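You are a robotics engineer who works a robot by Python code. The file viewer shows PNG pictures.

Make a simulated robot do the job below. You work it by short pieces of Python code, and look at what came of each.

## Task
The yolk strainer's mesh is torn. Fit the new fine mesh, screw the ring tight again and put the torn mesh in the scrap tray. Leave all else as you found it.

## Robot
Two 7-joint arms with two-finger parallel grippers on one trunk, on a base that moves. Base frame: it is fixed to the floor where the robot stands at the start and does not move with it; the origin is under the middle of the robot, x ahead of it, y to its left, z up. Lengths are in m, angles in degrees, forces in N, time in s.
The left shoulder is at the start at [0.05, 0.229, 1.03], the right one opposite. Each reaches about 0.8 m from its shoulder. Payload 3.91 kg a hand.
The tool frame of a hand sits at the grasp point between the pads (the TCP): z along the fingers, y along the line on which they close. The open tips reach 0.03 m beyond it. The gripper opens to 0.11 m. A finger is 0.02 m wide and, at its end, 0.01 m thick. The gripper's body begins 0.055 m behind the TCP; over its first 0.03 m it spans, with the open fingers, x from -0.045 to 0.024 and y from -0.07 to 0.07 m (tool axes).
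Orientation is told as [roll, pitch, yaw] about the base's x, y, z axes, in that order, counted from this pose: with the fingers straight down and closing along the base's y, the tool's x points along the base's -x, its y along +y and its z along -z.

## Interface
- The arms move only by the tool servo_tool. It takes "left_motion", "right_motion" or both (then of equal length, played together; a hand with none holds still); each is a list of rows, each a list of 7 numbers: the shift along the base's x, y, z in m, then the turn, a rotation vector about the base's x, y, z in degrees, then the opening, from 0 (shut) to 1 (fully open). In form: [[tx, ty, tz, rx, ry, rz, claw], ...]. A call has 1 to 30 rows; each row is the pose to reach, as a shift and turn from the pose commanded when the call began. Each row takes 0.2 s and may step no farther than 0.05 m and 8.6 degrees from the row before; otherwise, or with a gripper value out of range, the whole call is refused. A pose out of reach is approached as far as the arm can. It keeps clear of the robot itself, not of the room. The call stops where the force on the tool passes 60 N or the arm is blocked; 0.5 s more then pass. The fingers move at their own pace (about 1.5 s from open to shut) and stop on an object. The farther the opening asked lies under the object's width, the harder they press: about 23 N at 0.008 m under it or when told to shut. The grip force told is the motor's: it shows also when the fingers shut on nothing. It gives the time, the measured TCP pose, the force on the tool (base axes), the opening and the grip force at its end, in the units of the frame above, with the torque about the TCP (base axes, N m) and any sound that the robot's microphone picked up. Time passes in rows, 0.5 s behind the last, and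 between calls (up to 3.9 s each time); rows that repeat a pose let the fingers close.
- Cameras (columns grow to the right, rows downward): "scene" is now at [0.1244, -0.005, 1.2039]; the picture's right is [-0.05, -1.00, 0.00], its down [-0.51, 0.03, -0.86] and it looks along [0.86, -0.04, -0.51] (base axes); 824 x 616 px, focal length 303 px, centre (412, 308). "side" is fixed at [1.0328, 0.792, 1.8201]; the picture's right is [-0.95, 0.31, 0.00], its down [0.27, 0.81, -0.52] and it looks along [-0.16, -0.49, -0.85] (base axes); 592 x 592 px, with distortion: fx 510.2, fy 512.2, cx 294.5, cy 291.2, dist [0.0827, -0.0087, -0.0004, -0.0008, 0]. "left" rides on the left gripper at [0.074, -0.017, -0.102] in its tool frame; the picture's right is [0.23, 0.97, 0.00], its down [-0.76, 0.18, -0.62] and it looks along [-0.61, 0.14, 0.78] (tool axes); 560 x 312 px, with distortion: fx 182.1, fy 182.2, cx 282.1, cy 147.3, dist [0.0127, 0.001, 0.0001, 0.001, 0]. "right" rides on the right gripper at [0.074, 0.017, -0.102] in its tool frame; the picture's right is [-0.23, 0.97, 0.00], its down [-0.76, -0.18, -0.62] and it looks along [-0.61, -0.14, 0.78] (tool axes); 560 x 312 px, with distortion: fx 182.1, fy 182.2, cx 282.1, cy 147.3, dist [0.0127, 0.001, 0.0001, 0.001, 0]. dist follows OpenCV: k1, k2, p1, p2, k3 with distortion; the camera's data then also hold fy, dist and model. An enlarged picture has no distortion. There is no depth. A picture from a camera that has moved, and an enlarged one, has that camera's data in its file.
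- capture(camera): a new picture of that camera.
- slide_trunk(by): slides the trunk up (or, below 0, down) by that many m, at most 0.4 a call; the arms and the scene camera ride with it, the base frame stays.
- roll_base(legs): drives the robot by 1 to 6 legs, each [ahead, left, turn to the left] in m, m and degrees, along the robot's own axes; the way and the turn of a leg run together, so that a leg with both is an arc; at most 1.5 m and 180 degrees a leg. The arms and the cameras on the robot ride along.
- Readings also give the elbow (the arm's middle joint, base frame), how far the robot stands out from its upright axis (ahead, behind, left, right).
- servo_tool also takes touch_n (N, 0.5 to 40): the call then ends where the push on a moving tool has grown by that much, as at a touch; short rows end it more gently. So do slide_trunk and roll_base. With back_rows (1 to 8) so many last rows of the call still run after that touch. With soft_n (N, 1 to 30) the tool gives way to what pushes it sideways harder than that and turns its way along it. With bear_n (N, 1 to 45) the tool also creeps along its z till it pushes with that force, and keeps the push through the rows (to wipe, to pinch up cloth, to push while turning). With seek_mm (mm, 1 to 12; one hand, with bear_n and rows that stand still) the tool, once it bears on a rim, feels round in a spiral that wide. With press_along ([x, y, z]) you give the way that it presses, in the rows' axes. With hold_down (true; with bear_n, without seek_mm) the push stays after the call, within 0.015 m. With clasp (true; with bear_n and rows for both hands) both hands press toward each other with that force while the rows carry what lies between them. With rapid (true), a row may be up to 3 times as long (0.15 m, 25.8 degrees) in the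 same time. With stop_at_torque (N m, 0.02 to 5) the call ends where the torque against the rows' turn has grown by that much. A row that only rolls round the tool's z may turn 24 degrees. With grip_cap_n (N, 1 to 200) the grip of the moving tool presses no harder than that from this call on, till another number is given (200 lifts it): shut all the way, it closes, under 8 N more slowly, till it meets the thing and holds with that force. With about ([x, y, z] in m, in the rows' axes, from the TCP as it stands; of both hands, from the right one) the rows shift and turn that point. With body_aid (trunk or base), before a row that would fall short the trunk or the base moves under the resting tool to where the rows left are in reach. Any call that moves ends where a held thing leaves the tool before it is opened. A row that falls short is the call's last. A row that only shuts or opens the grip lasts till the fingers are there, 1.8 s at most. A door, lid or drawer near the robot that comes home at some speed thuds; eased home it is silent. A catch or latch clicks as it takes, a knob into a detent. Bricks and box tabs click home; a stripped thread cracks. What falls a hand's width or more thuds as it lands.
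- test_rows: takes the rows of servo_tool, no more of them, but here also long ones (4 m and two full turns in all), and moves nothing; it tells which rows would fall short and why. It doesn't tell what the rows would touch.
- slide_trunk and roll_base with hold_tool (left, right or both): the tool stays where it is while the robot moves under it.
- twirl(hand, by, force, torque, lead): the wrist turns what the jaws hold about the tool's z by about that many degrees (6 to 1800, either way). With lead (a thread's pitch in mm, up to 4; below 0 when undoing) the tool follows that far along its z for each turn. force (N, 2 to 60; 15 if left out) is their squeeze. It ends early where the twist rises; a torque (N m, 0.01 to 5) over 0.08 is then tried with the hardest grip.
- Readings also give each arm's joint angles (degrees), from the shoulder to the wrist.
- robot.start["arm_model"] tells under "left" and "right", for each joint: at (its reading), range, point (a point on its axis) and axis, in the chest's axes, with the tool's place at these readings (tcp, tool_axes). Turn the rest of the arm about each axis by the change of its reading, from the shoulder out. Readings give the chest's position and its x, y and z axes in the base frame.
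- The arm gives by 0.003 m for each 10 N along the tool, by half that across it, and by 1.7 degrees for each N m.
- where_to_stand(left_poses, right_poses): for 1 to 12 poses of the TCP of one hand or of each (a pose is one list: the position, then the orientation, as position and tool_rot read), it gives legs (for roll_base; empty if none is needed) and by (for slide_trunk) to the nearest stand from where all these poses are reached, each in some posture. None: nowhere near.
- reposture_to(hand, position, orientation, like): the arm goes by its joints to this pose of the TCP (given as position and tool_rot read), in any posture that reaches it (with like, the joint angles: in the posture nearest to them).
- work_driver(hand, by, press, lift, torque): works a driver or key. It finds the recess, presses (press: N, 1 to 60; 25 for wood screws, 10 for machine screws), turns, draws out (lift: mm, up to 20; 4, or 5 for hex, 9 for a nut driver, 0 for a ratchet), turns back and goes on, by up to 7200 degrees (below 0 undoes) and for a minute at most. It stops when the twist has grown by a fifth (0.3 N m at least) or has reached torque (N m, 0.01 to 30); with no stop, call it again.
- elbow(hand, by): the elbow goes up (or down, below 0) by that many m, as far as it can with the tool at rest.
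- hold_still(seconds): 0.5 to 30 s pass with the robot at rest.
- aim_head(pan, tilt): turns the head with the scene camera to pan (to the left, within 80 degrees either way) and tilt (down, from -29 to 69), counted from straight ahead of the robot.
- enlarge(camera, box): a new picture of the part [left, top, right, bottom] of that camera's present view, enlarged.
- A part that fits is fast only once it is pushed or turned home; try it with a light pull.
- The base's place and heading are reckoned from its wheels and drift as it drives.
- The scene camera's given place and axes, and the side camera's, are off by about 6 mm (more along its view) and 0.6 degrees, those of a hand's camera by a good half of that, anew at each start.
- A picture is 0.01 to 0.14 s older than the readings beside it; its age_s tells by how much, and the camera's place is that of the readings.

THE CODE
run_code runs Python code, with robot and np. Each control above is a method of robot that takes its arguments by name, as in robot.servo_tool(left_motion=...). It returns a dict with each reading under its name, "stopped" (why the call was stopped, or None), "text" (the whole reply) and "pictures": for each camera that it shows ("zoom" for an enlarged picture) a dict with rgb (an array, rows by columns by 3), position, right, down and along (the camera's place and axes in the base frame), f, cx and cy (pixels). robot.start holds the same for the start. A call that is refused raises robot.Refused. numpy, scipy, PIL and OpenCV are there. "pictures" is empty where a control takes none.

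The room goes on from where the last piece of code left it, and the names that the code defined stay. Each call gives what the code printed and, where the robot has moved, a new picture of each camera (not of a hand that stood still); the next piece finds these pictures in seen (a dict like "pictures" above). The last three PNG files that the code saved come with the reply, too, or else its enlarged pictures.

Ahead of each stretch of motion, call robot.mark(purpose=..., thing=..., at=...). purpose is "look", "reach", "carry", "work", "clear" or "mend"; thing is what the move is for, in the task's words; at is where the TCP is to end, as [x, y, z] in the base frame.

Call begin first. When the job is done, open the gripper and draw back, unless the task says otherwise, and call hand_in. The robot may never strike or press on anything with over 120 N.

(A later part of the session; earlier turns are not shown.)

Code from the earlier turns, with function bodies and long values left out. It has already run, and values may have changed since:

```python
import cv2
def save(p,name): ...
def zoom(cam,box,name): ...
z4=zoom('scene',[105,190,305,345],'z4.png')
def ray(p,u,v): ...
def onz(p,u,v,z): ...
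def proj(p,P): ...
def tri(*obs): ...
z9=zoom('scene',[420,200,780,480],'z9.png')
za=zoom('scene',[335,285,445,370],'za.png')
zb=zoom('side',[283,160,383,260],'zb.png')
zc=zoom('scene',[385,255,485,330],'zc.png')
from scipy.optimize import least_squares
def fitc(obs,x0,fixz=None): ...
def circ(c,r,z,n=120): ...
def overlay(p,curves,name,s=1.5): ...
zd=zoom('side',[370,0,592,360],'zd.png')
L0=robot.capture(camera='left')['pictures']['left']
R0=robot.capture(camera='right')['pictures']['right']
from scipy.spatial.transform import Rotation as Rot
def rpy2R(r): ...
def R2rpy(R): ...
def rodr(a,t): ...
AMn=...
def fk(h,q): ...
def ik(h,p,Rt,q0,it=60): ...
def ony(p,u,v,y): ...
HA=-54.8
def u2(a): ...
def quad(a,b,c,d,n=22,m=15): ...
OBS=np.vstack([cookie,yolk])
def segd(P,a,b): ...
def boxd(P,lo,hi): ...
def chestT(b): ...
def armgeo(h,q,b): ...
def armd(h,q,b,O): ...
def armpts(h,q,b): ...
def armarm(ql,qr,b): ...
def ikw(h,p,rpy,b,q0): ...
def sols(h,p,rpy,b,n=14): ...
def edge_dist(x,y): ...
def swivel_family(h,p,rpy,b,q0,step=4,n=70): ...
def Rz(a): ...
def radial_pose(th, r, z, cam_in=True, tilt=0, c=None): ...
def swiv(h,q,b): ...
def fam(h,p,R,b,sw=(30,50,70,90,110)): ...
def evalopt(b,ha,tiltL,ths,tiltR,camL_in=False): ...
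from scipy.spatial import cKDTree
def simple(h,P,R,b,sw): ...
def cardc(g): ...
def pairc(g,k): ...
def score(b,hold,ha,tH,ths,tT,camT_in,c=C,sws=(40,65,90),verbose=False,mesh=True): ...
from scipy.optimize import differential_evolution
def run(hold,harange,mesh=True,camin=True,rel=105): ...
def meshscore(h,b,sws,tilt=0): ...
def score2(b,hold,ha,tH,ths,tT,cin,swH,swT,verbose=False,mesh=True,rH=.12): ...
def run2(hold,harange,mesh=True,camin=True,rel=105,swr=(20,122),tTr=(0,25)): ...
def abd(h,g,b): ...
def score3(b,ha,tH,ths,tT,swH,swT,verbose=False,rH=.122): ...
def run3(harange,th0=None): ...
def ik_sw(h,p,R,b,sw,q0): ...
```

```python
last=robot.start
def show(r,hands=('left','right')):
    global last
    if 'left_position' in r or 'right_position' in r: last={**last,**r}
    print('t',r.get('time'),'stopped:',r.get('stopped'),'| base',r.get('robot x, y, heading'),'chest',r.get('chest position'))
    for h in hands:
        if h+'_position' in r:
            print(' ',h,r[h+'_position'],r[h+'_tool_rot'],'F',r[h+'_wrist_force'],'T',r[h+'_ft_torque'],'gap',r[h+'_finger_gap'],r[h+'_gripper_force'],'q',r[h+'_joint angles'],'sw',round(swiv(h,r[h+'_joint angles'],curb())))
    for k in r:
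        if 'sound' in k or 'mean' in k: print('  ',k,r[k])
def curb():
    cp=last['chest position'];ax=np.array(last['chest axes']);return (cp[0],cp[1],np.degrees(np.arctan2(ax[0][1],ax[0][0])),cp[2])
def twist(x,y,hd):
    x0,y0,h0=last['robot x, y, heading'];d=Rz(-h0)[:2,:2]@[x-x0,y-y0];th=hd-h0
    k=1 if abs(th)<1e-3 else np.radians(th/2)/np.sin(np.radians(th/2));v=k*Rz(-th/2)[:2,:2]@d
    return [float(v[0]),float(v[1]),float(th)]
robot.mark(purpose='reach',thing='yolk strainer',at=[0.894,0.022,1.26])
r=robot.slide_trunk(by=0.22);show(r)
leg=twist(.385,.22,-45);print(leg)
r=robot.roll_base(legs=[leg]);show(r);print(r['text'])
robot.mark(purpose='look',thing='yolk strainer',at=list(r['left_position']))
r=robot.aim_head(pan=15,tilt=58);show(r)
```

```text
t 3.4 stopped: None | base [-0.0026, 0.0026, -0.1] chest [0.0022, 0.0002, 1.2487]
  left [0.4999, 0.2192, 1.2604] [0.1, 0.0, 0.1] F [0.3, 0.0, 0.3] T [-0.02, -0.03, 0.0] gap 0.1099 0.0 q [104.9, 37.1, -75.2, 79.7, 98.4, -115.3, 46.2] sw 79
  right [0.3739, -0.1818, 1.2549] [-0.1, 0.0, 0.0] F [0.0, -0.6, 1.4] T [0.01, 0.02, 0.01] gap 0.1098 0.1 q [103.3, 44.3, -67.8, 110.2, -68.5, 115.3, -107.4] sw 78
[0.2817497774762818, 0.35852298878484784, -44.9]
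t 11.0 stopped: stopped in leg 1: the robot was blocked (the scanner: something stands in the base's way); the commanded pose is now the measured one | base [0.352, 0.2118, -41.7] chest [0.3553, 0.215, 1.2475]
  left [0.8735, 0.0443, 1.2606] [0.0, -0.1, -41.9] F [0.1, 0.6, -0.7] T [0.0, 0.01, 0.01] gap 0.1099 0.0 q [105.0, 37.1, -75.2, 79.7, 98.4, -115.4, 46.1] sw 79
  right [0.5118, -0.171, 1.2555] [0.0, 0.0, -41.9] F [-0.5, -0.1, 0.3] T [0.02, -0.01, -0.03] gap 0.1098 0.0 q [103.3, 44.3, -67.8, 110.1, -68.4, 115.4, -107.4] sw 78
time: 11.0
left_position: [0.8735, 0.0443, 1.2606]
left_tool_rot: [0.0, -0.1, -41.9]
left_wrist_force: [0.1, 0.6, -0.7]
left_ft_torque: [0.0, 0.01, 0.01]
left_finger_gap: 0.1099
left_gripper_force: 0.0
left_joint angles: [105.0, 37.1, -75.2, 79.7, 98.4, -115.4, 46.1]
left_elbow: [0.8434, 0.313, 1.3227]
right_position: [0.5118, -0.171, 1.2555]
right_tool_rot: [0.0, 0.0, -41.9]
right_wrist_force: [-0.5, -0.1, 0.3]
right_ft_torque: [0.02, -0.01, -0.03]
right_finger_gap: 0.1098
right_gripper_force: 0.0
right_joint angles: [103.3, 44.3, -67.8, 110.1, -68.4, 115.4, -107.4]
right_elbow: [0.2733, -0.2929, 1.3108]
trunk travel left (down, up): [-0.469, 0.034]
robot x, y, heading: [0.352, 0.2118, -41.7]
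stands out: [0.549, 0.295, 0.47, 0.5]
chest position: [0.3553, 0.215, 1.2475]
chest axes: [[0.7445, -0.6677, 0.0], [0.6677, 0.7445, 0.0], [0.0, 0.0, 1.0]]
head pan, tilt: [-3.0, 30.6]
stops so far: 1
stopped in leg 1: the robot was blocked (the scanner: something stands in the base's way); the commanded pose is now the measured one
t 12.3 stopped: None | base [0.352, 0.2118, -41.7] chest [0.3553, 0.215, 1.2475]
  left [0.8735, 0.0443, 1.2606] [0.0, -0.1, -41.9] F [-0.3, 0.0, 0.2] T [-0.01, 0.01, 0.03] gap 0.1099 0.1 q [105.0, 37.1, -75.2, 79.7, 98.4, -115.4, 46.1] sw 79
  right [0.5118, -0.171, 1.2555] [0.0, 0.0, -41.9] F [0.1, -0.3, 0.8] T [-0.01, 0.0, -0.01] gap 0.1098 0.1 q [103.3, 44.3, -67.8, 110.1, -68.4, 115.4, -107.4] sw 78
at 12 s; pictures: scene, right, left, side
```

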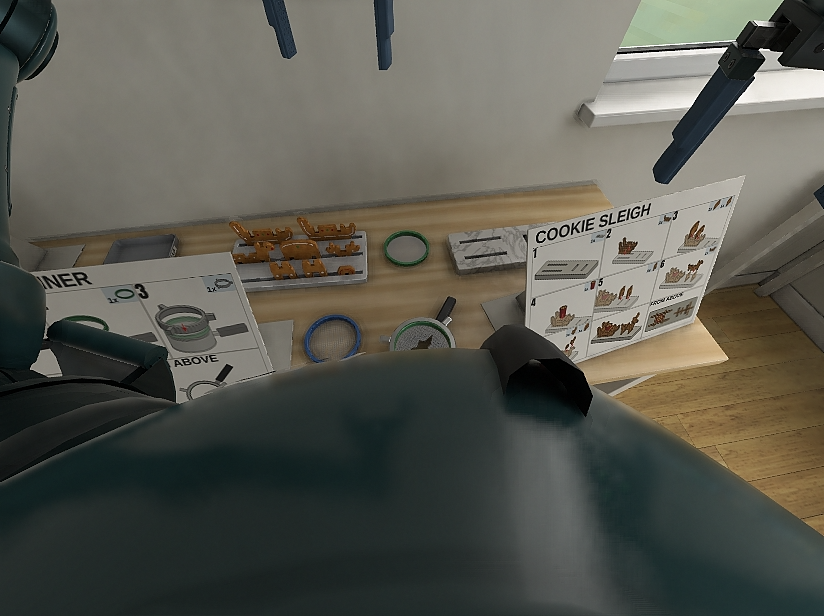

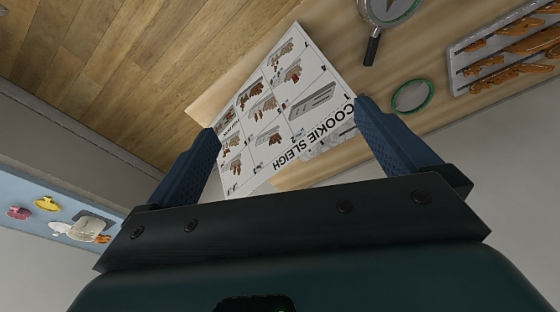

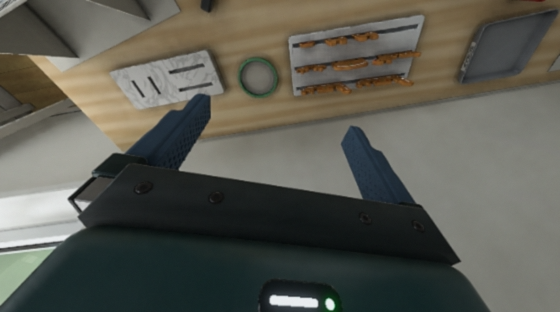

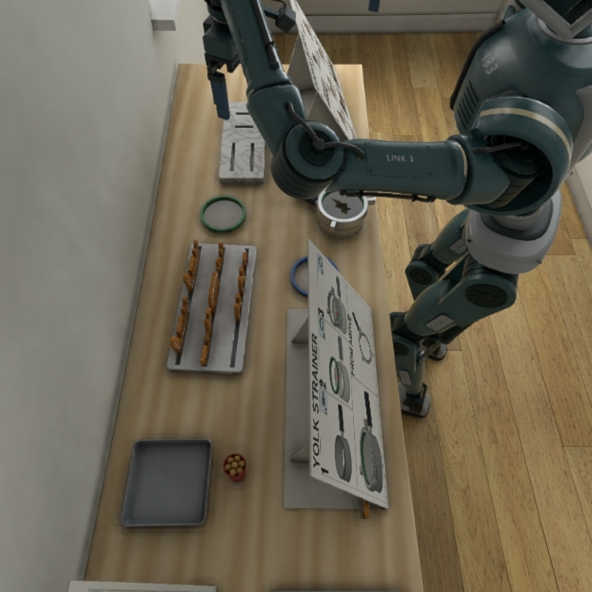

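```python
b=curb();print(b)
QR={}
for th in (105,165,225):
    p,R=radial_pose(th,.074,.853,True,0);row=[]
    for sw in (45,65,85):
        q,e=ik_sw('right',p,R,b,sw,[55,0,-80,90,-115,85,100-(th-110)*1.1]);QR[th,sw]=q
        row.append((sw,round(e,2),round(min(armd('right',q,b,OBS).values()),3),int(q[1])))
    print('  R',th,row,QR[th,65].round())
for tl in (15,22):
  p,R=radial_pose(HA,.122,.81,False,tl)
  for sw in (65,80,95,110,125):
    ql,e=ik_sw('left',p,R,b,sw,[70,30,-110,85,90,-75,-135])
    print('   Lsw',sw,round(e,2),'card',round(min(armd('left',ql,b,OBS).values()),3),'arms',[round(armarm(ql,QR[th,65],b),3) for th in(105,165,225)],ql.round(),armgeo('left',ql,b)[2][3].round(2))
s1=zoom('scene',[355,215,495,355],'s1.png')
r1=zoom('right',[330,0,460,125],'r1.png')
l1=zoom('left',[170,0,330,110],'l1.png')
for p in (s1,r1,l1): print({k:v for k,v in p.items() if k!='rgb'},p['rgb'].shape)
```

```text
(0.3553, 0.215, -41.890962252461, 1.2475)
  R 105 [(45, 0.0, 0.125, -4), (65, 0.0, 0.116, -3), (85, 0.0, 0.116, -6)] [  56.   -4.  -94.   92. -124.   90.  130.]
  R 165 [(45, 0.0, 0.109, 8), (65, 0.0, 0.109, 9), (85, 0.0, 0.109, 7)] [  54.   10.  -92.  107. -126.   92.   70.]
  R 225 [(45, 0.0, 0.036, 13), (65, 0.0, 0.036, 16), (85, 0.0, 0.036, 15)] [  53.   17.  -85.  103. -126.   92.   -3.]
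   Lsw 65 0.0 card 0.046 arms [-0.0, 0.022, 0.01] [  57.    5.  -76.   55.   66.  -91. -145.] [0.75 0.18 1.08]
   Lsw 80 0.0 card 0.046 arms [0.013, 0.033, 0.018] [  64.    6.  -90.   55.   79.  -85. -143.] [0.76 0.18 1.11]
   Lsw 95 0.0 card 0.046 arms [0.023, 0.041, 0.018] [  70.    5. -104.   55.   92.  -78. -143.] [0.77 0.17 1.14]
   Lsw 110 0.0 card 0.046 arms [0.031, 0.047, 0.018] [  77.    3. -118.   55.  106.  -71. -144.] [0.77 0.15 1.17]
   Lsw 125 0.0 card 0.046 arms [0.038, 0.052, 0.018] [  82.   -1. -131.   55.  120.  -64. -147.] [0.76 0.13 1.19]
   Lsw 65 0.0 card 0.052 arms [-0.017, 0.023, 0.011] [  59.   -1.  -76.   41.   69.  -95. -152.] [0.73 0.16 1.09]
   Lsw 80 0.0 card 0.052 arms [-0.004, 0.032, 0.023] [  64.   -0.  -90.   41.   83.  -90. -151.] [0.74 0.15 1.11]
   Lsw 95 0.0 card 0.052 arms [0.007, 0.04, 0.032] [  69.   -1. -104.   41.   97.  -85. -151.] [0.74 0.14 1.13]
   Lsw 110 0.0 card 0.052 arms [0.015, 0.047, 0.033] [  74.   -3. -118.   41.  111.  -79. -152.] [0.74 0.13 1.15]
   Lsw 125 0.0 card 0.052 arms [0.022, 0.052, 0.033] [  78.   -6. -131.   41.  126.  -75. -155.] [0.74 0.12 1.17]
{'position': array([0.4401, 0.1624, 1.3819]), 'right': array([-0.4539, -0.891 ,  0.    ]), 'down': array([-0.755 ,  0.3846, -0.5311]), 'along': array([ 0.4732, -0.2411, -0.8473]), 'f': 1332.8, 'cx': 354.8, 'cy': 409.2, 'age_s': 0.041} (616, 824, 3)
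{'position': array([ 0.4665, -0.1081,  1.3556]), 'right': array([ 0.8191,  0.5737, -0.001 ]), 'down': array([ 0.4488, -0.6397,  0.6241]), 'along': array([ 0.3574, -0.5117, -0.7814]), 'f': 458.9, 'cx': -0.3, 'cy': 367.2, 'age_s': 0.026} (312, 560, 3)
{'position': array([0.8061, 0.0812, 1.3621]), 'right': array([0.4817, 0.8764, 0.0004]), 'down': array([ 0.6851, -0.3768,  0.6235]), 'along': array([ 0.5466, -0.3   , -0.7819]), 'f': 521.3, 'cx': 371.3, 'cy': 417.9, 'age_s': 0.02} (312, 560, 3)
at 12 s; pictures: s1.png, r1.png, l1.png
```

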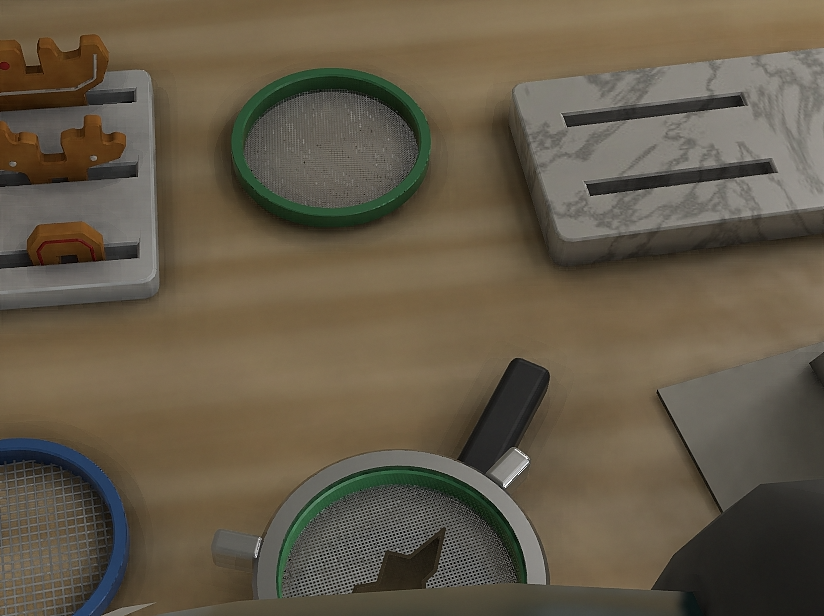

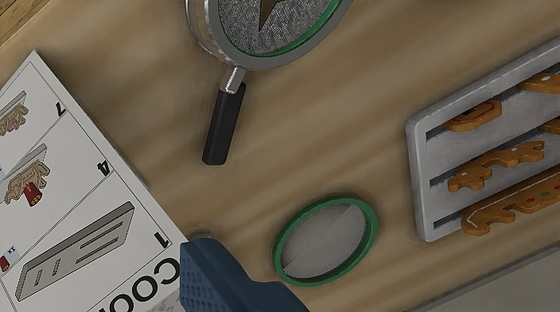

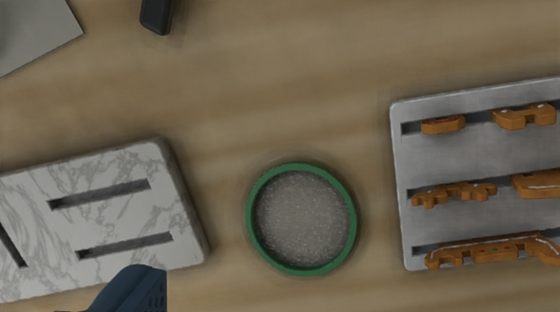

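```python
print('handle end top mid',tri((s1,531,367),(r1,213,164),(l1,152,30)))
print('green',tri((s1,331,142),(r1,328,240),(l1,301,220)))
print('tear tip',tri((s1,445,528),(r1,259,32)))
print('lug R end',tri((s1,523,455),(r1,229,92)))
print('rack corner',tri((s1,157,287),(r1,408,122),(l1,390,101)))
print('card base corner',tri((s1,657,391),(l1,83,35)))
print('green s1',fitc([(s1,[(232,146),(331,68),(431,140),(331,215),(260,92),(402,91),(260,194),(402,192)])],[.94,-.07,.05,0],fixz=.809))
print('green l1',fitc([(l1,[(246,218),(300,163),(357,220),(302,276)])],[.94,-.07,.05,0],fixz=.809))
print('ring s1',fitc([(s1,[(277,580),(300,510),(395,465),(490,505),(526,570)])],[.66,.03,.05,0],fixz=.8617))
print('handle',onz(s1,531,367,.8215),onz(s1,476,462,.8215),onz(r1,213,164,.8215),onz(l1,152,30,.8215))
print('lugs',onz(s1,216,544,.86),onz(s1,523,455,.86),onz(r1,229,92,.86))
```

```text
handle end top mid (array([ 0.7352, -0.0876,  0.8238]), [0.001301835839933052, 0.0024521407104839237, 0.0012965362626413594])
green (array([ 0.9235, -0.0661,  0.8196]), [0.002833696117320097, 0.0020753740182708276, 0.0010262617715539933])
tear tip (array([0.6635, 0.0048, 0.8547]), [0.0021147981454844676, 0.002114798145484401])
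lug R end (array([ 0.6752, -0.041 ,  0.8652]), [0.0021231810630404123, 0.0021231810630406773])
rack corner (array([0.877 , 0.0599, 0.8113]), [0.0011208149568875151, 0.0028278724415227983, 0.0027764539392588026])
card base corner (array([ 0.7047, -0.1496,  0.7979]), [0.00026351516493752303, 0.0002635151649375216])
green s1 (array([ 0.9315, -0.0725,  0.0575,  0.    ]), 0.0003627772817057947)
green l1 (array([ 0.9297, -0.0693,  0.058 ,  0.    ]), 0.00013343882272727215)
ring s1 (array([0.6477, 0.0347, 0.0531, 0.    ]), 0.000627335080444983)
handle [ 0.735  -0.088   0.8215] [ 0.6995 -0.0357  0.8215] [ 0.7387 -0.0888  0.8215] [ 0.7342 -0.0873  0.8215]
lugs [0.6973 0.099  0.86  ] [ 0.6752 -0.0428  0.86  ] [ 0.6798 -0.0401  0.86  ]
at 12 s; pictures: none, as the robot has not moved
```

```python
C=np.array([0.649,0.035]); HA=-54.7
OBS=OBS+np.array([-.012,0,0]); TREE=cKDTree(OBS)
CMD={h:(np.array(last[h+'_position'],float),rpy2R(last[h+'_tool_rot']),1.0) for h in('left','right')}
def sync(h,claw=None):
    CMD[h]=(np.array(last[h+'_position'],float),rpy2R(last[h+'_tool_rot']),CMD[h][2] if claw is None else claw)
def ease(n,k=.25):
    # trapezoid speed profile, n samples in (0,1]
    t=np.arange(1,n+1)/n;v=1/(1-k)
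    return np.where(t<k,v*t*t/(2*k),np.where(t>1-k,1-v*(1-t)**2/(2*k),v*(t-k/2)))
def torows(h,poses):
    p0,R0,_=CMD[h];rows=[];prev=np.zeros(3)
    for p,R,c in poses:
        rv=Rot.from_matrix(R@R0.T).as_rotvec();n=np.linalg.norm(rv)
        if n>1e-9:
            alt=rv*(1-2*np.pi/n)
            if np.linalg.norm(alt-prev)<np.linalg.norm(rv-prev): rv=alt
        prev=rv;rows.append([float(x) for x in np.r_[p-p0,np.degrees(rv),np.clip(c,0,1)]])
    return rows
def steps(h,poses):
    P=[CMD[h]]+list(poses)
    return max(np.linalg.norm(a[0]-b[0]) for a,b in zip(P,P[1:])),max(np.degrees(Rot.from_matrix(a[1]@b[1].T).magnitude()) for a,b in zip(P,P[1:]))
def bez(pts,s):
    pts=[np.array(p,float) for p in pts]
    while len(pts)>1: pts=[a+(b-a)*s for a,b in zip(pts,pts[1:])]
    return pts[0]
def move(left=None,right=None,**kw):
    a={}
    if left is not None: a['left_motion']=torows('left',left)
    if right is not None: a['right_motion']=torows('right',right)
    r=robot.servo_tool(**a,**kw);show(r)
    for h,ps in(('left',left),('right',right)):
        if ps is not None:
            if r['stopped']: sync(h,ps[-1][2])
            else: CMD[h]=(np.array(ps[-1][0]),ps[-1][1],ps[-1][2])
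    extra=[l for l in r['text'].split('\n') if not any(l.startswith(k) for k in('time','left_','right_','trunk travel','robot x','stands out','chest ','head pan'))]
    if extra: print('  >>',' | '.join(extra))
    return r
def test(left=None,right=None):
    a={}
    if left is not None: a['left_motion']=torows('left',left)
    if right is not None: a['right_motion']=torows('right',right)
    print(robot.test_rows(**a)['text'])
def simpath(h,poses,sw=None):
    b=curb();q=np.array(last[h+'_joint angles'],float);s0=swiv(h,q,b);Q=[]
    for i,(p,R,c) in enumerate(poses):
        q,e=ik_sw(h,p,R,b,s0 if sw is None else s0+(sw-s0)*(i+1)/len(poses),q);Q.append((q,e))
    return Q
def check(left=None,right=None,swl=None,swr=None):
    b=curb();n=len(left if left is not None else right)
    QL=simpath('left',left,swl) if left is not None else [(np.array(last['left_joint angles']),0)]*n
    QR=simpath('right',right,swr) if right is not None else [(np.array(last['right_joint angles']),0)]*n
    if left is not None: print('L steps',np.round(steps('left',left),3),'card',np.round([min(armd('left',q,b,OBS).values()) for q,e in QL][::2],2),'err',round(max(e for q,e in QL),3),QL[-1][0].round())
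    if right is not None: print('R steps',np.round(steps('right',right),3),'card',np.round([min(armd('right',q,b,OBS).values()) for q,e in QR][::2],2),'err',round(max(e for q,e in QR),3),QR[-1][0].round())
    print('arms',np.round([armarm(a[0],c[0],b) for a,c in zip(QL,QR)][::2],3))
def tiltR(yaw,tilt,axis_ang):
    return Rot.from_rotvec(np.radians(tilt)*np.r_[u2(axis_ang),0]).as_matrix()@rpy2R([0,0,yaw])
TL=18
pL,RL=radial_pose(HA,.122,.81,False,TL); pLh=pL-RL[:,2]*.075
pR,RR=radial_pose(170,.0755,.853,True,0); pRh=pR+[0,0,.065]
print(pL,pLh,R2rpy(RL),pRh)
n=30;e=ease(n,.15)
Lp=[(bez([CMD['left'][0],[.86,-.02,1.12],pLh-RL[:,2]*.1,pLh],s),tiltR(-41.9+(HA-180+41.9)*s,TL*s,HA+90),1-(1-.42)*s) for s in e]
Rp=[(bez([CMD['right'][0],[.52,-.1,1.08],pRh+[0,0,.06],pRh],s),rpy2R([0,0,-41.9+(-190+41.9)*s]),1-(1-.38)*s) for s in e]
check(Lp,Rp);check(Lp,Rp,105,65);test(Lp,Rp)
```

```text
[ 0.7234 -0.0701  0.8309] [ 0.7368 -0.089   0.9023] [  0.  -18.  125.3] [0.5746 0.0481 0.94  ]
L steps [0.018 7.594] card [0.18 0.17 0.16 0.14 0.13 0.12 0.1  0.09 0.08 0.08 0.06 0.04 0.02 0.02 0.02] err 0.002 [  70.    4.  -86.   53.   83.  -94. -143.]
R steps [0.021 5.808] card [0.26 0.24 0.21 0.17 0.14 0.12 0.1  0.1  0.1  0.1  0.11 0.11 0.11 0.11 0.11] err 0.002 [  70.   12.  -96.  116. -112.   90.   74.]
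arms [0.256 0.251 0.236 0.208 0.176 0.145 0.119 0.103 0.096 0.09  0.076 0.06  0.05  0.045 0.044]
L steps [0.018 7.594] card [0.18 0.18 0.17 0.16 0.15 0.14 0.13 0.13 0.11 0.08 0.06 0.04 0.02 0.02 0.02] err 0.0 [  81.    2. -110.   53.  107.  -82. -144.]
R steps [0.021 5.808] card [0.26 0.24 0.21 0.17 0.14 0.12 0.1  0.1  0.1  0.1  0.11 0.11 0.11 0.11 0.11] err 0.004 [  58.   12.  -87.  116. -120.  100.   69.]
arms [0.256 0.251 0.236 0.208 0.176 0.145 0.119 0.103 0.096 0.09  0.086 0.077 0.067 0.06  0.059]
every row is in reach
at 12 s; pictures: scene, side
```

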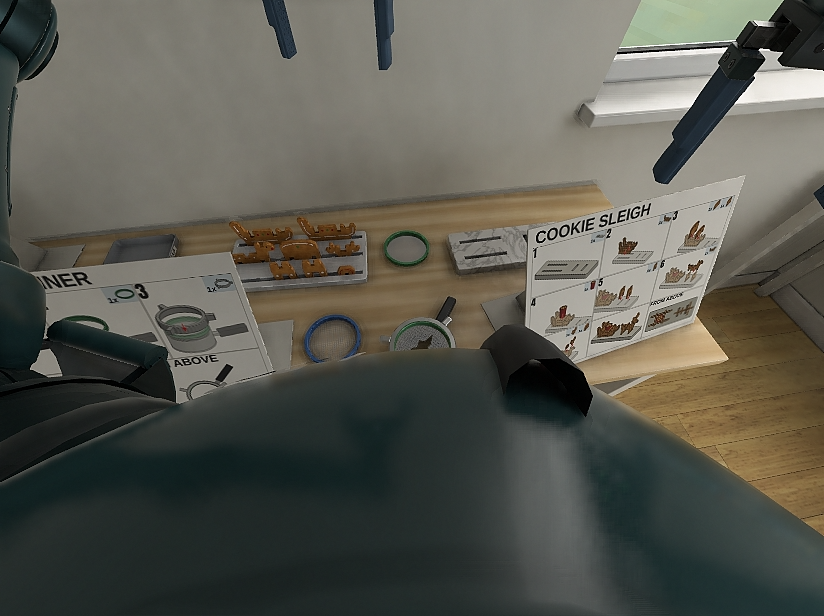

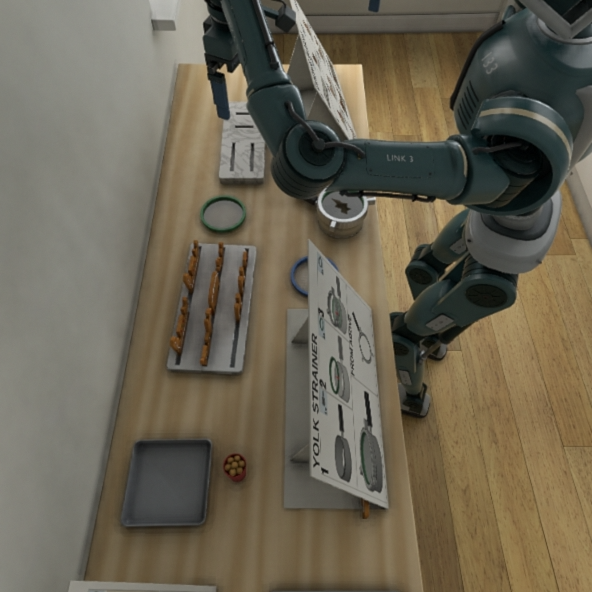

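```python
side=np.r_[u2(HA+90),0]
pLh=pL-RL[:,2]*.052+side*.008
Lp=[(bez([CMD['left'][0],[.87,0,1.1],pLh-RL[:,2]*.06+side*.05,pLh],s),tiltR(-41.9+(HA-180+41.9)*s,TL*s,HA+90),1-(1-.42)*s) for s in e]
check(Lp,Rp)
robot.mark(purpose='reach',thing='strainer handle and ring lug',at=pLh.tolist())
r=move(Lp,Rp)
```

```text
L steps [0.02  7.594] card [0.18 0.17 0.16 0.14 0.12 0.1  0.09 0.07 0.06 0.05 0.04 0.04 0.04 0.04 0.04] err 0.002 [  68.    5.  -87.   54.   82.  -92. -144.]
R steps [0.021 5.808] card [0.26 0.24 0.21 0.17 0.14 0.12 0.1  0.1  0.1  0.1  0.11 0.11 0.11 0.11 0.11] err 0.002 [  70.   12.  -96.  116. -112.   90.   74.]
arms [0.256 0.253 0.242 0.217 0.188 0.158 0.137 0.124 0.11  0.099 0.079 0.061 0.048 0.04  0.038]
t 18.9 stopped: None | base [0.352, 0.2118, -41.7] chest [0.3544, 0.2156, 1.2465]
  left [0.739, -0.0786, 0.8813] [-0.2, -17.8, 125.4] F [0.1, 0.4, 0.2] T [-0.02, 0.03, -0.03] gap 0.0466 0.0 q [72.8, 5.2, -97.3, 54.3, 91.8, -87.3, -143.0] sw 90
  right [0.5739, 0.0479, 0.9418] [-0.1, -0.2, 170.0] F [-0.1, -0.6, -0.5] T [0.02, 0.01, 0.03] gap 0.042 0.1 q [81.8, 9.3, -106.0, 116.0, -104.9, 78.2, 77.6] sw 93
  >> left joints allow a turn about the tool's z of: [20.0, -310.0] | right joints allow a turn about the tool's z of: [110.0, -250.0] | stops so far: 1
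at 19 s; pictures: scene, right, left, side
```

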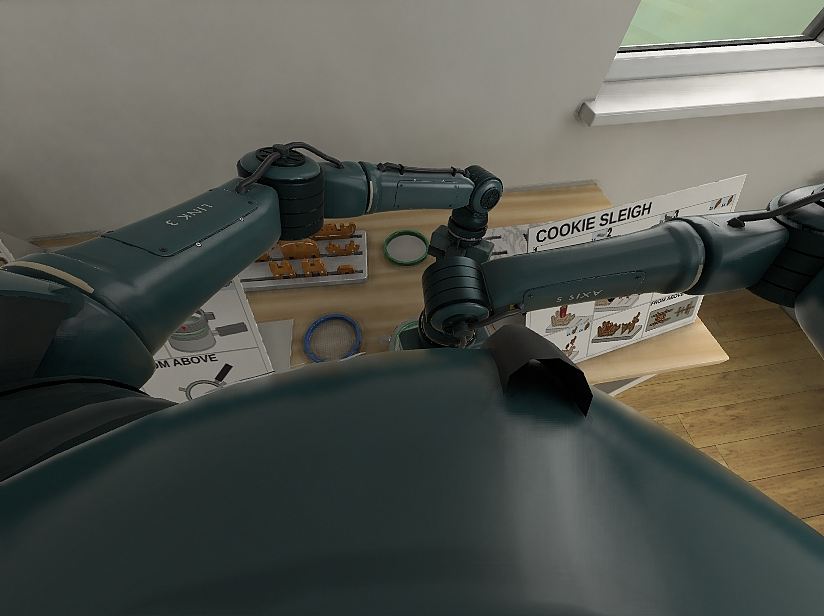

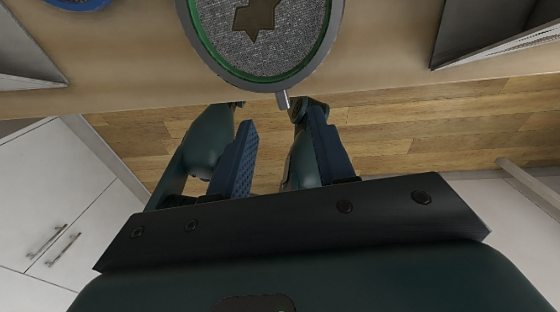

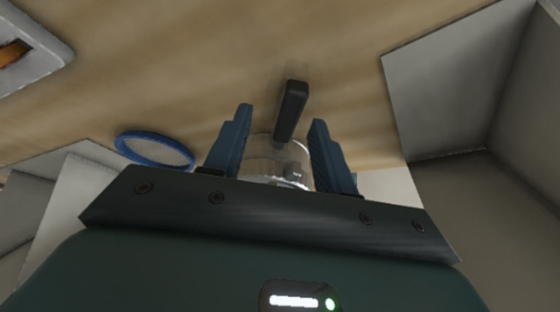

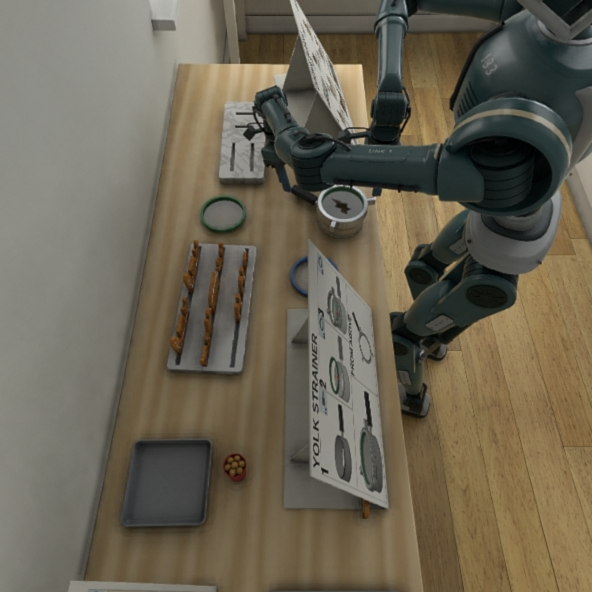

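```python
r2=zoom('right',[150,0,390,140],'r2.png')
l2=zoom('left',[190,60,390,200],'l2.png')
d2=zoom('side',[265,140,395,270],'d2.png')
for p in (r2,l2): print({k:v for k,v in p.items() if k!='rgb'},p['rgb'].shape)
def big(p,name,s=2.5): save(cv2.resize(p['rgb'],None,fx=s,fy=s,interpolation=cv2.INTER_CUBIC),name)
big(r2,'r2.png');big(l2,'l2.png');big(d2,'d2.png',2)
```

```text
{'position': array([0.6435, 0.0188, 1.043 ]), 'right': array([-0.3934, -0.9194,  0.0004]), 'down': array([-0.7164,  0.3069,  0.6265]), 'along': array([-0.5762,  0.2462, -0.7794]), 'f': 409.3, 'cx': 307.1, 'cy': 328.1, 'age_s': 0.029} (312, 560, 3)
{'position': array([ 0.8117, -0.1504,  0.9558]), 'right': array([-0.6682, -0.7403, -0.0739]), 'down': array([-0.4577,  0.3308,  0.8252]), 'along': array([-0.5865,  0.5852, -0.5599]), 'f': 406.9, 'cx': 262.8, 'cy': 194.2, 'age_s': 0.022} (312, 560, 3)
at 19 s; pictures: r2.png, l2.png, d2.png
```

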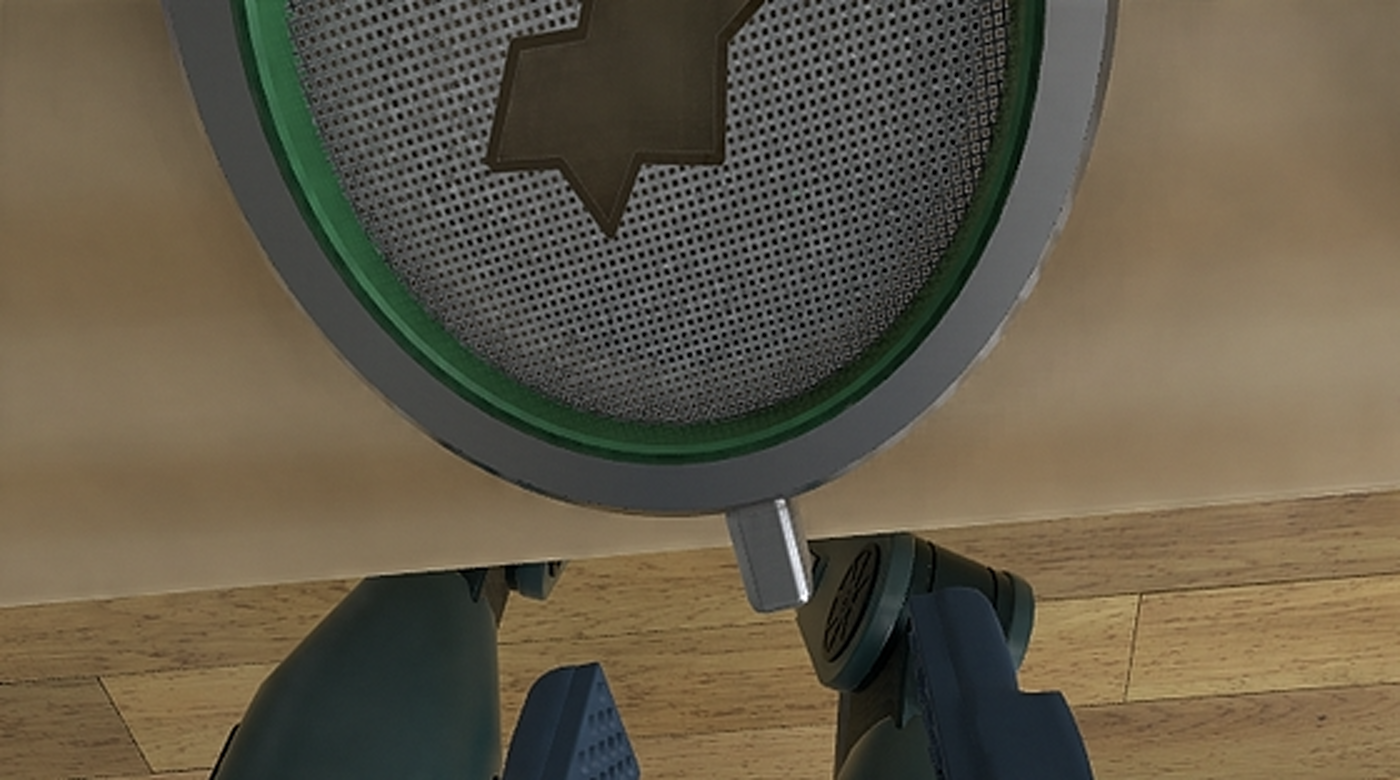

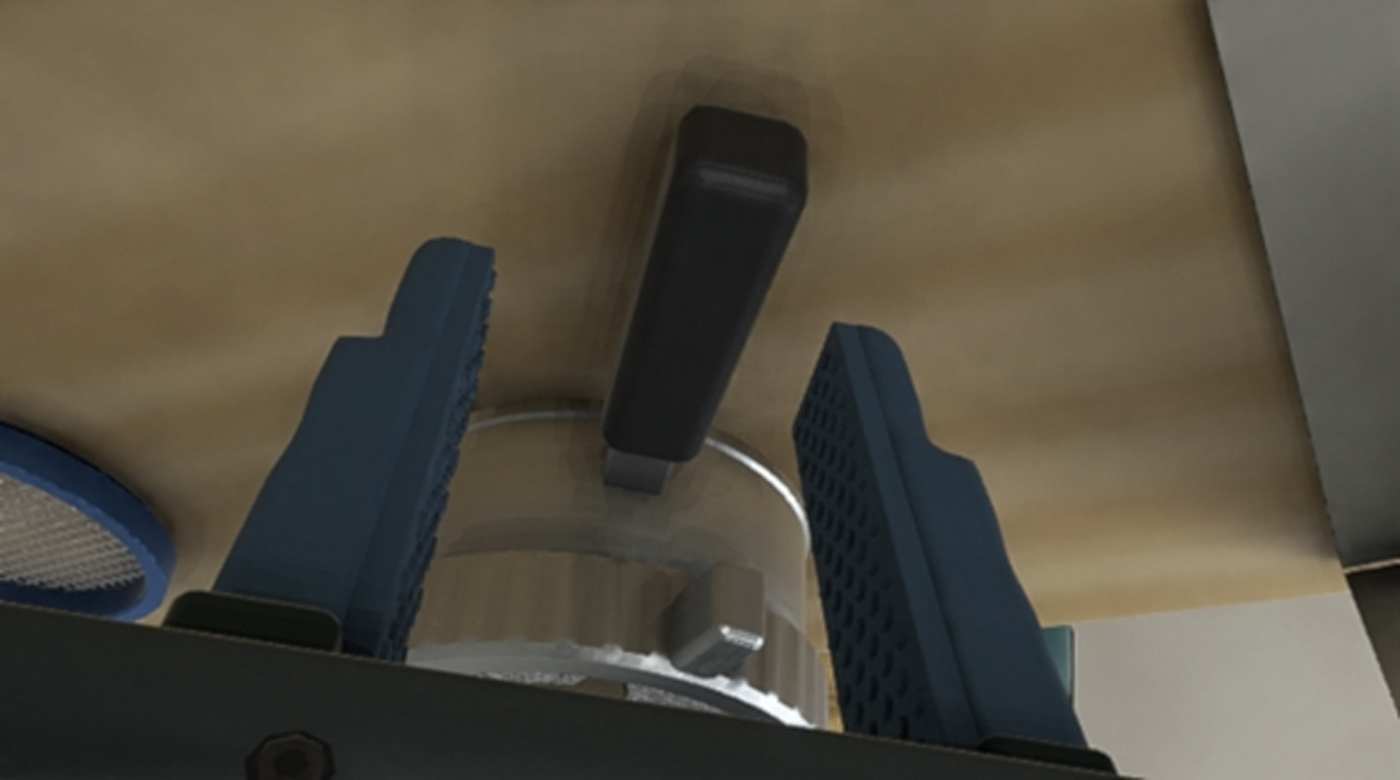

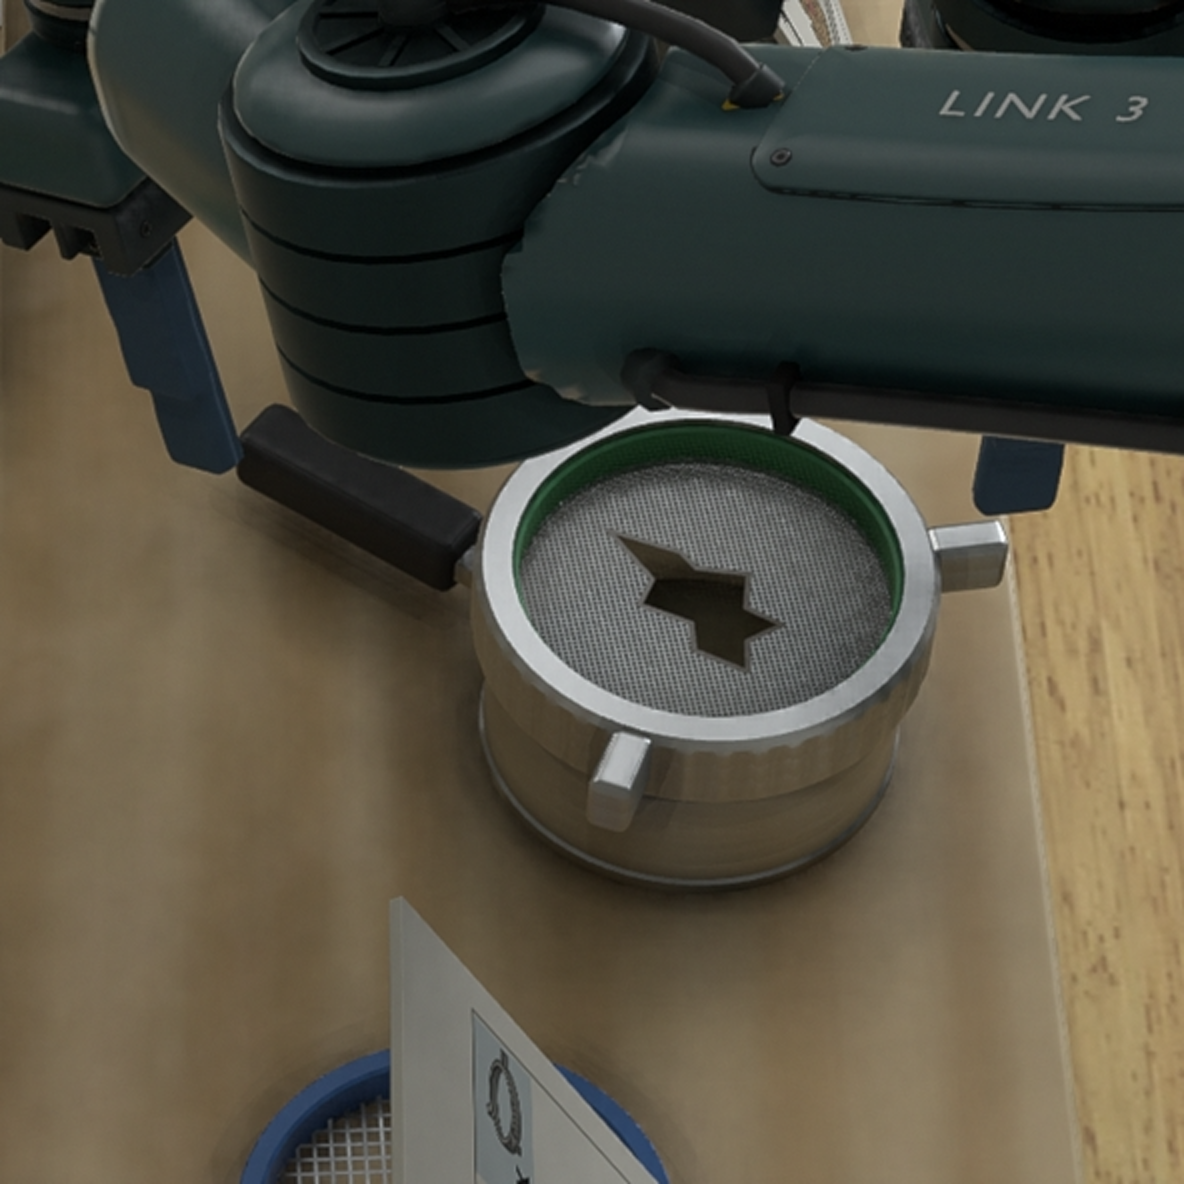

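```python
def pose(h): return np.array(last[h+'_position'],float),rpy2R(last[h+'_tool_rot'])
def up(x,s=2.5): return (np.array(x)+.5)*s-.5
def dn(pts,s=2.5): return [((u+.5)/s-.5,(v+.5)/s-.5) for u,v in pts]
for h,p in(('right',r2),('left',l2)):
    P,R=pose(h);g=last[h+'_finger_gap']/2
    print(h,[ (x,round(y,3),up(proj(p,P+R@[x,y,.03])[0]).round()) for x in(.01,-.01) for y in(-g,g)])
    print(' cam in tool',R.T@(p['position']-P))
for h,p,P,R,g in(('right',r1,np.array([0.5118,-0.171,1.2555]),rpy2R([0,0,-41.9]),.0549),('left',l1,np.array([0.8735,0.0443,1.2606]),rpy2R([0,-.1,-41.9]),.055)):
    print(h,[ (x,round(y,3),proj(p,P+R@[x,y,.03])[0].round(1)) for x in(.01,-.01) for y in(-g,g)])
inn=dn([(228,0),(262,130),(330,270),(440,383),(560,443),(670,464),(780,447),(880,383),(970,255),(1025,120),(1044,0)])
for z in(.857,.8617,.866): print(z,fitc([(r2,inn)],[.65,.03,.05,0],fixz=z),[onz(r2,*q,z-.002) for q in dn([(783,606),(759,503)])])
for z in(.817,.8215,.826): print(z,[onz(l2,*q,z) for q in dn([(690,178),(803,197),(606,438),(700,452)])])
print('tear',tri((r2,*dn([(610,238)])[0]),(zb,397,288)),tri((r2,*dn([(487,166)])[0]),(zb,377,317)))
Pl,Rl=pose('left');Pr,Rr=pose('right')
print('side L tip',up(proj(d2,[Pl+Rl@[x,y,.03] for x in(.01,-.01) for y in(-.0233,-.0333)]),2).round(),'R tip',up(proj(d2,[Pr+Rr@[x,y,.03] for x in(.01,-.01) for y in(-.021,-.031)]),2).round())
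```

```text
right [(0.01, -0.021, array([614., 631.])), (0.01, 0.021, array([905., 569.])), (-0.01, -0.021, array([655., 744.])), (-0.01, 0.021, array([924., 691.]))]
 cam in tool [ 0.0732  0.0164 -0.1015]
left [(0.01, -0.023, array([517., 233.])), (0.01, 0.023, array([837., 302.])), (-0.01, -0.023, array([498., 355.])), (-0.01, 0.023, array([794., 414.]))]
 cam in tool [ 0.073  -0.018  -0.1016]
right [(0.01, -0.055, array([-165.4,  311.1])), (0.01, 0.055, array([176.2, 239.4])), (-0.01, -0.055, array([-140.4,  357.9])), (-0.01, 0.055, array([175.7, 297. ]))]
left [(0.01, -0.055, array([176.2, 268.5])), (0.01, 0.055, array([562.4, 350.4])), (-0.01, -0.055, array([176.2, 334. ])), (-0.01, 0.055, array([534. , 403.6]))]
0.857 (array([0.6437, 0.0394, 0.0581, 0.    ]), 0.0005322629597570923) [array([0.5545, 0.0536, 0.855 ]), array([0.576 , 0.0496, 0.855 ])]
0.8617 (array([0.6436, 0.0389, 0.0567, 0.    ]), 0.000518813304449346) [array([0.5567, 0.0527, 0.8597]), array([0.5777, 0.0488, 0.8597])]
0.866 (array([0.6436, 0.0384, 0.0553, 0.    ]), 0.0005065083005454609) [array([0.5588, 0.0519, 0.864 ]), array([0.5792, 0.0481, 0.864 ])]
0.817 [array([ 0.7316, -0.0715,  0.817 ]), array([ 0.7166, -0.084 ,  0.817 ]), array([ 0.6879, -0.0088,  0.817 ]), array([ 0.671 , -0.0227,  0.817 ])]
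0.8215 [array([ 0.7342, -0.0741,  0.8215]), array([ 0.7197, -0.0861,  0.8215]), array([ 0.6919, -0.0134,  0.8215]), array([ 0.6756, -0.0269,  0.8215])]
0.826 [array([ 0.7368, -0.0767,  0.826 ]), array([ 0.7227, -0.0883,  0.826 ]), array([ 0.696, -0.018,  0.826]), array([ 0.6801, -0.031 ,  0.826 ])]
tear (array([0.6353, 0.0519, 0.8486]), [0.010573209382753683, 0.010573209382753461]) (array([0.6507, 0.065 , 0.8494]), [0.009317852076983553, 0.009317852076983187])
side L tip [[249. 414.]
 [227. 436.]
 [304. 430.]
 [283. 452.]] R tip [[1034.  458.]
 [1043.  486.]
 [1109.  449.]
 [1118.  478.]]
at 19 s; pictures: none, as the robot has not moved
```

```python
def crops(items,name,half=20,s=8,cols=4):
    T=[]
    for lab,p,(u,v) in items:
        u=int(round(u));v=int(round(v));im=cv2.copyMakeBorder(p['rgb'],half,half,half,half,cv2.BORDER_CONSTANT)[v:v+2*half+1,u:u+2*half+1]
        im=np.clip(255*(im/255.)**.7,0,255).astype(np.uint8)
        im=cv2.resize(im,None,fx=s,fy=s,interpolation=cv2.INTER_CUBIC)
        for k in range(-half,half+1,5):
            for j in range(-half,half+1,5):
                cv2.circle(im,(int((k+half+.5)*s),int((j+half+.5)*s)),2 if (k==0 and j==0) else 1,(255,0,0) if (k==0 and j==0) else (255,255,0),-1)
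        cv2.putText(im,f'{lab} {u},{v}',(4,16),0,.55,(255,255,255),1);T.append(cv2.copyMakeBorder(im,2,2,2,2,cv2.BORDER_CONSTANT))
    while len(T)%cols:T.append(T[0]*0)
    save(np.vstack([np.hstack(T[i:i+cols]) for i in range(0,len(T),cols)]),name)
crops([('z4',z4,(333,426)),('z4',z4,(366,400)),('z4',z4,(678,416)),('z9',z9,(437,308)),('z9',z9,(461,329)),('z9',z9,(232,336)),('r1',r1,(181,240)),('l1',l1,(166,270)),('r2',r2,(239,265)),('r2',r2,(365,238)),('l2',l2,(197,100)),('l2',l2,(334,129))],'c1.png')
crops([('d2',d2,(86,228)),('d2',d2,(115,234)),('d2',d2,(489,253)),('d2',d2,(527,253)),('zd',zd,(318,144)),('zd',zd,(283,95)),('zd',zd,(327,296)),('zd',zd,(372,368)),('R0',R0,(212,128)),('R0',R0,(354,98)),('L0',L0,(209,96)),('L0',L0,(350,127))],'c2.png')
```

```text
at 19 s; pictures: c1.png, c2.png
```

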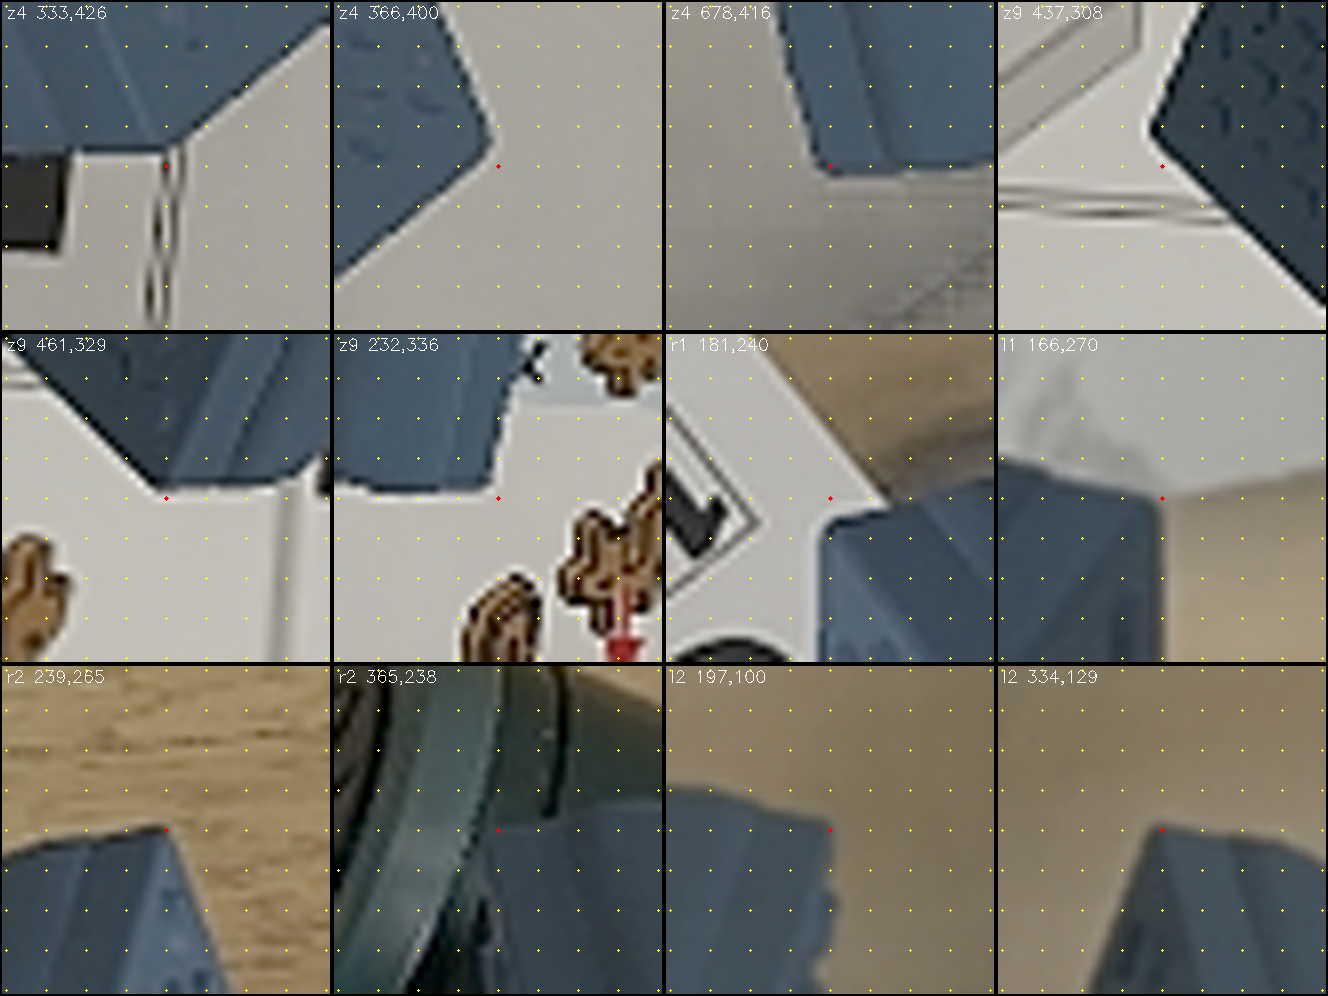

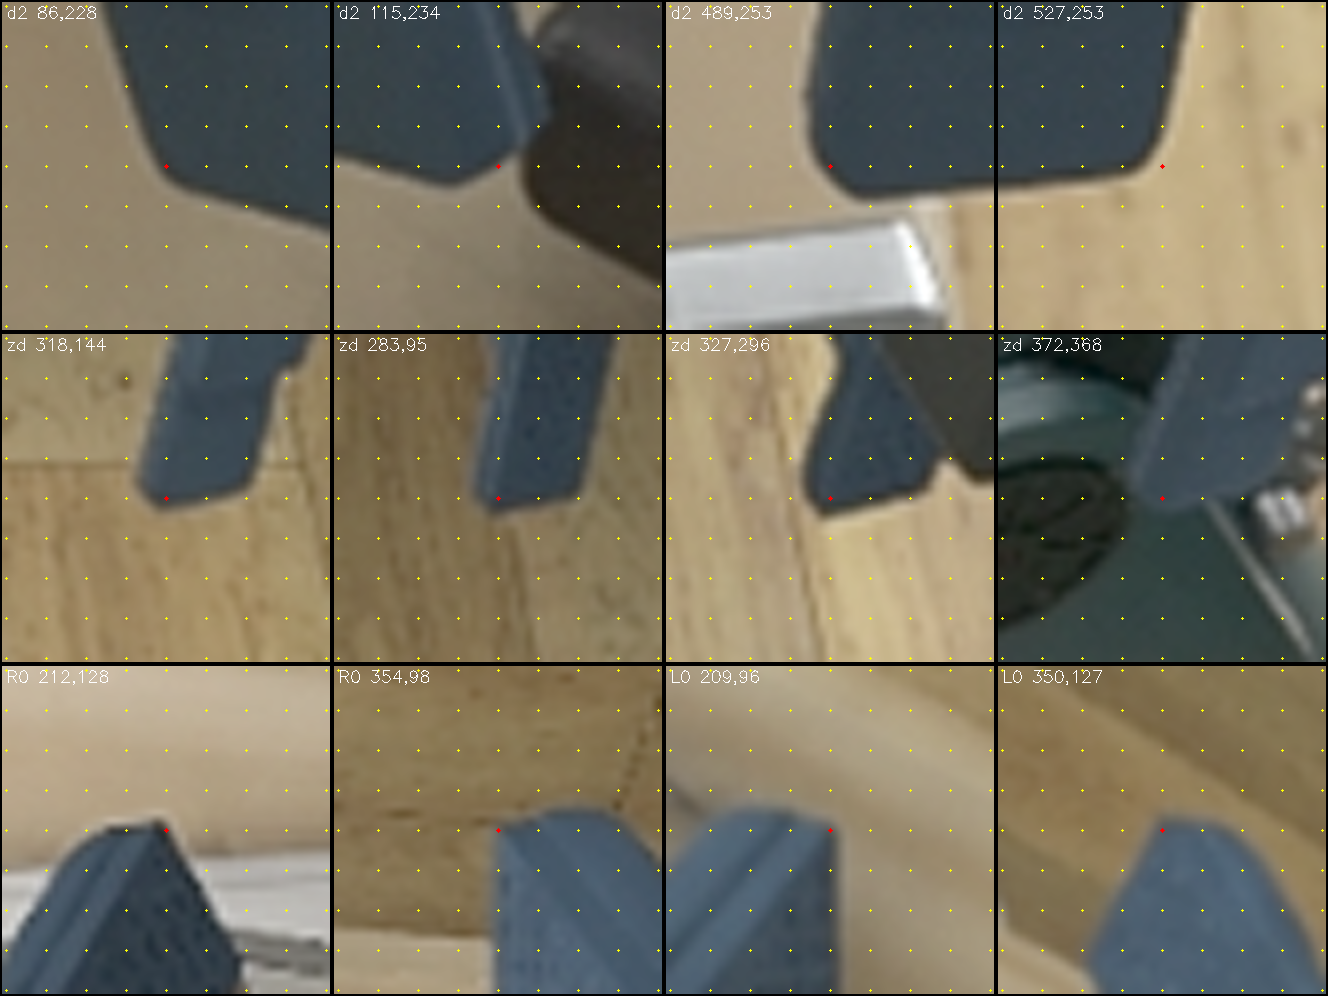

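```python
l3=zoom('left',[330,10,460,110],'l3.png'); r3=zoom('right',[390,20,500,100],'r3.png')
crops([('za',za,(444,249)),('za',za,(234,290)),('za',za,(276,319)),('za',za,(348,312)),('zb',zb,(291,229)),('zb',zb,(377,317)),('zb',zb,(397,288)),('zb',zb,(378,256)),('s1',s1,(445,528)),('r2',r2,(194,66)),('r2',r2,(244,95)),('r2',r2,(289,65)),('r1',r1,(259,32)),('zc',zc,(617,593)),('zb',zb,(79,86)),('s1',s1,(657,391))],'c1.png',half=15,s=10)
```

```text
at 19 s; pictures: l3.png, r3.png, c1.png
```

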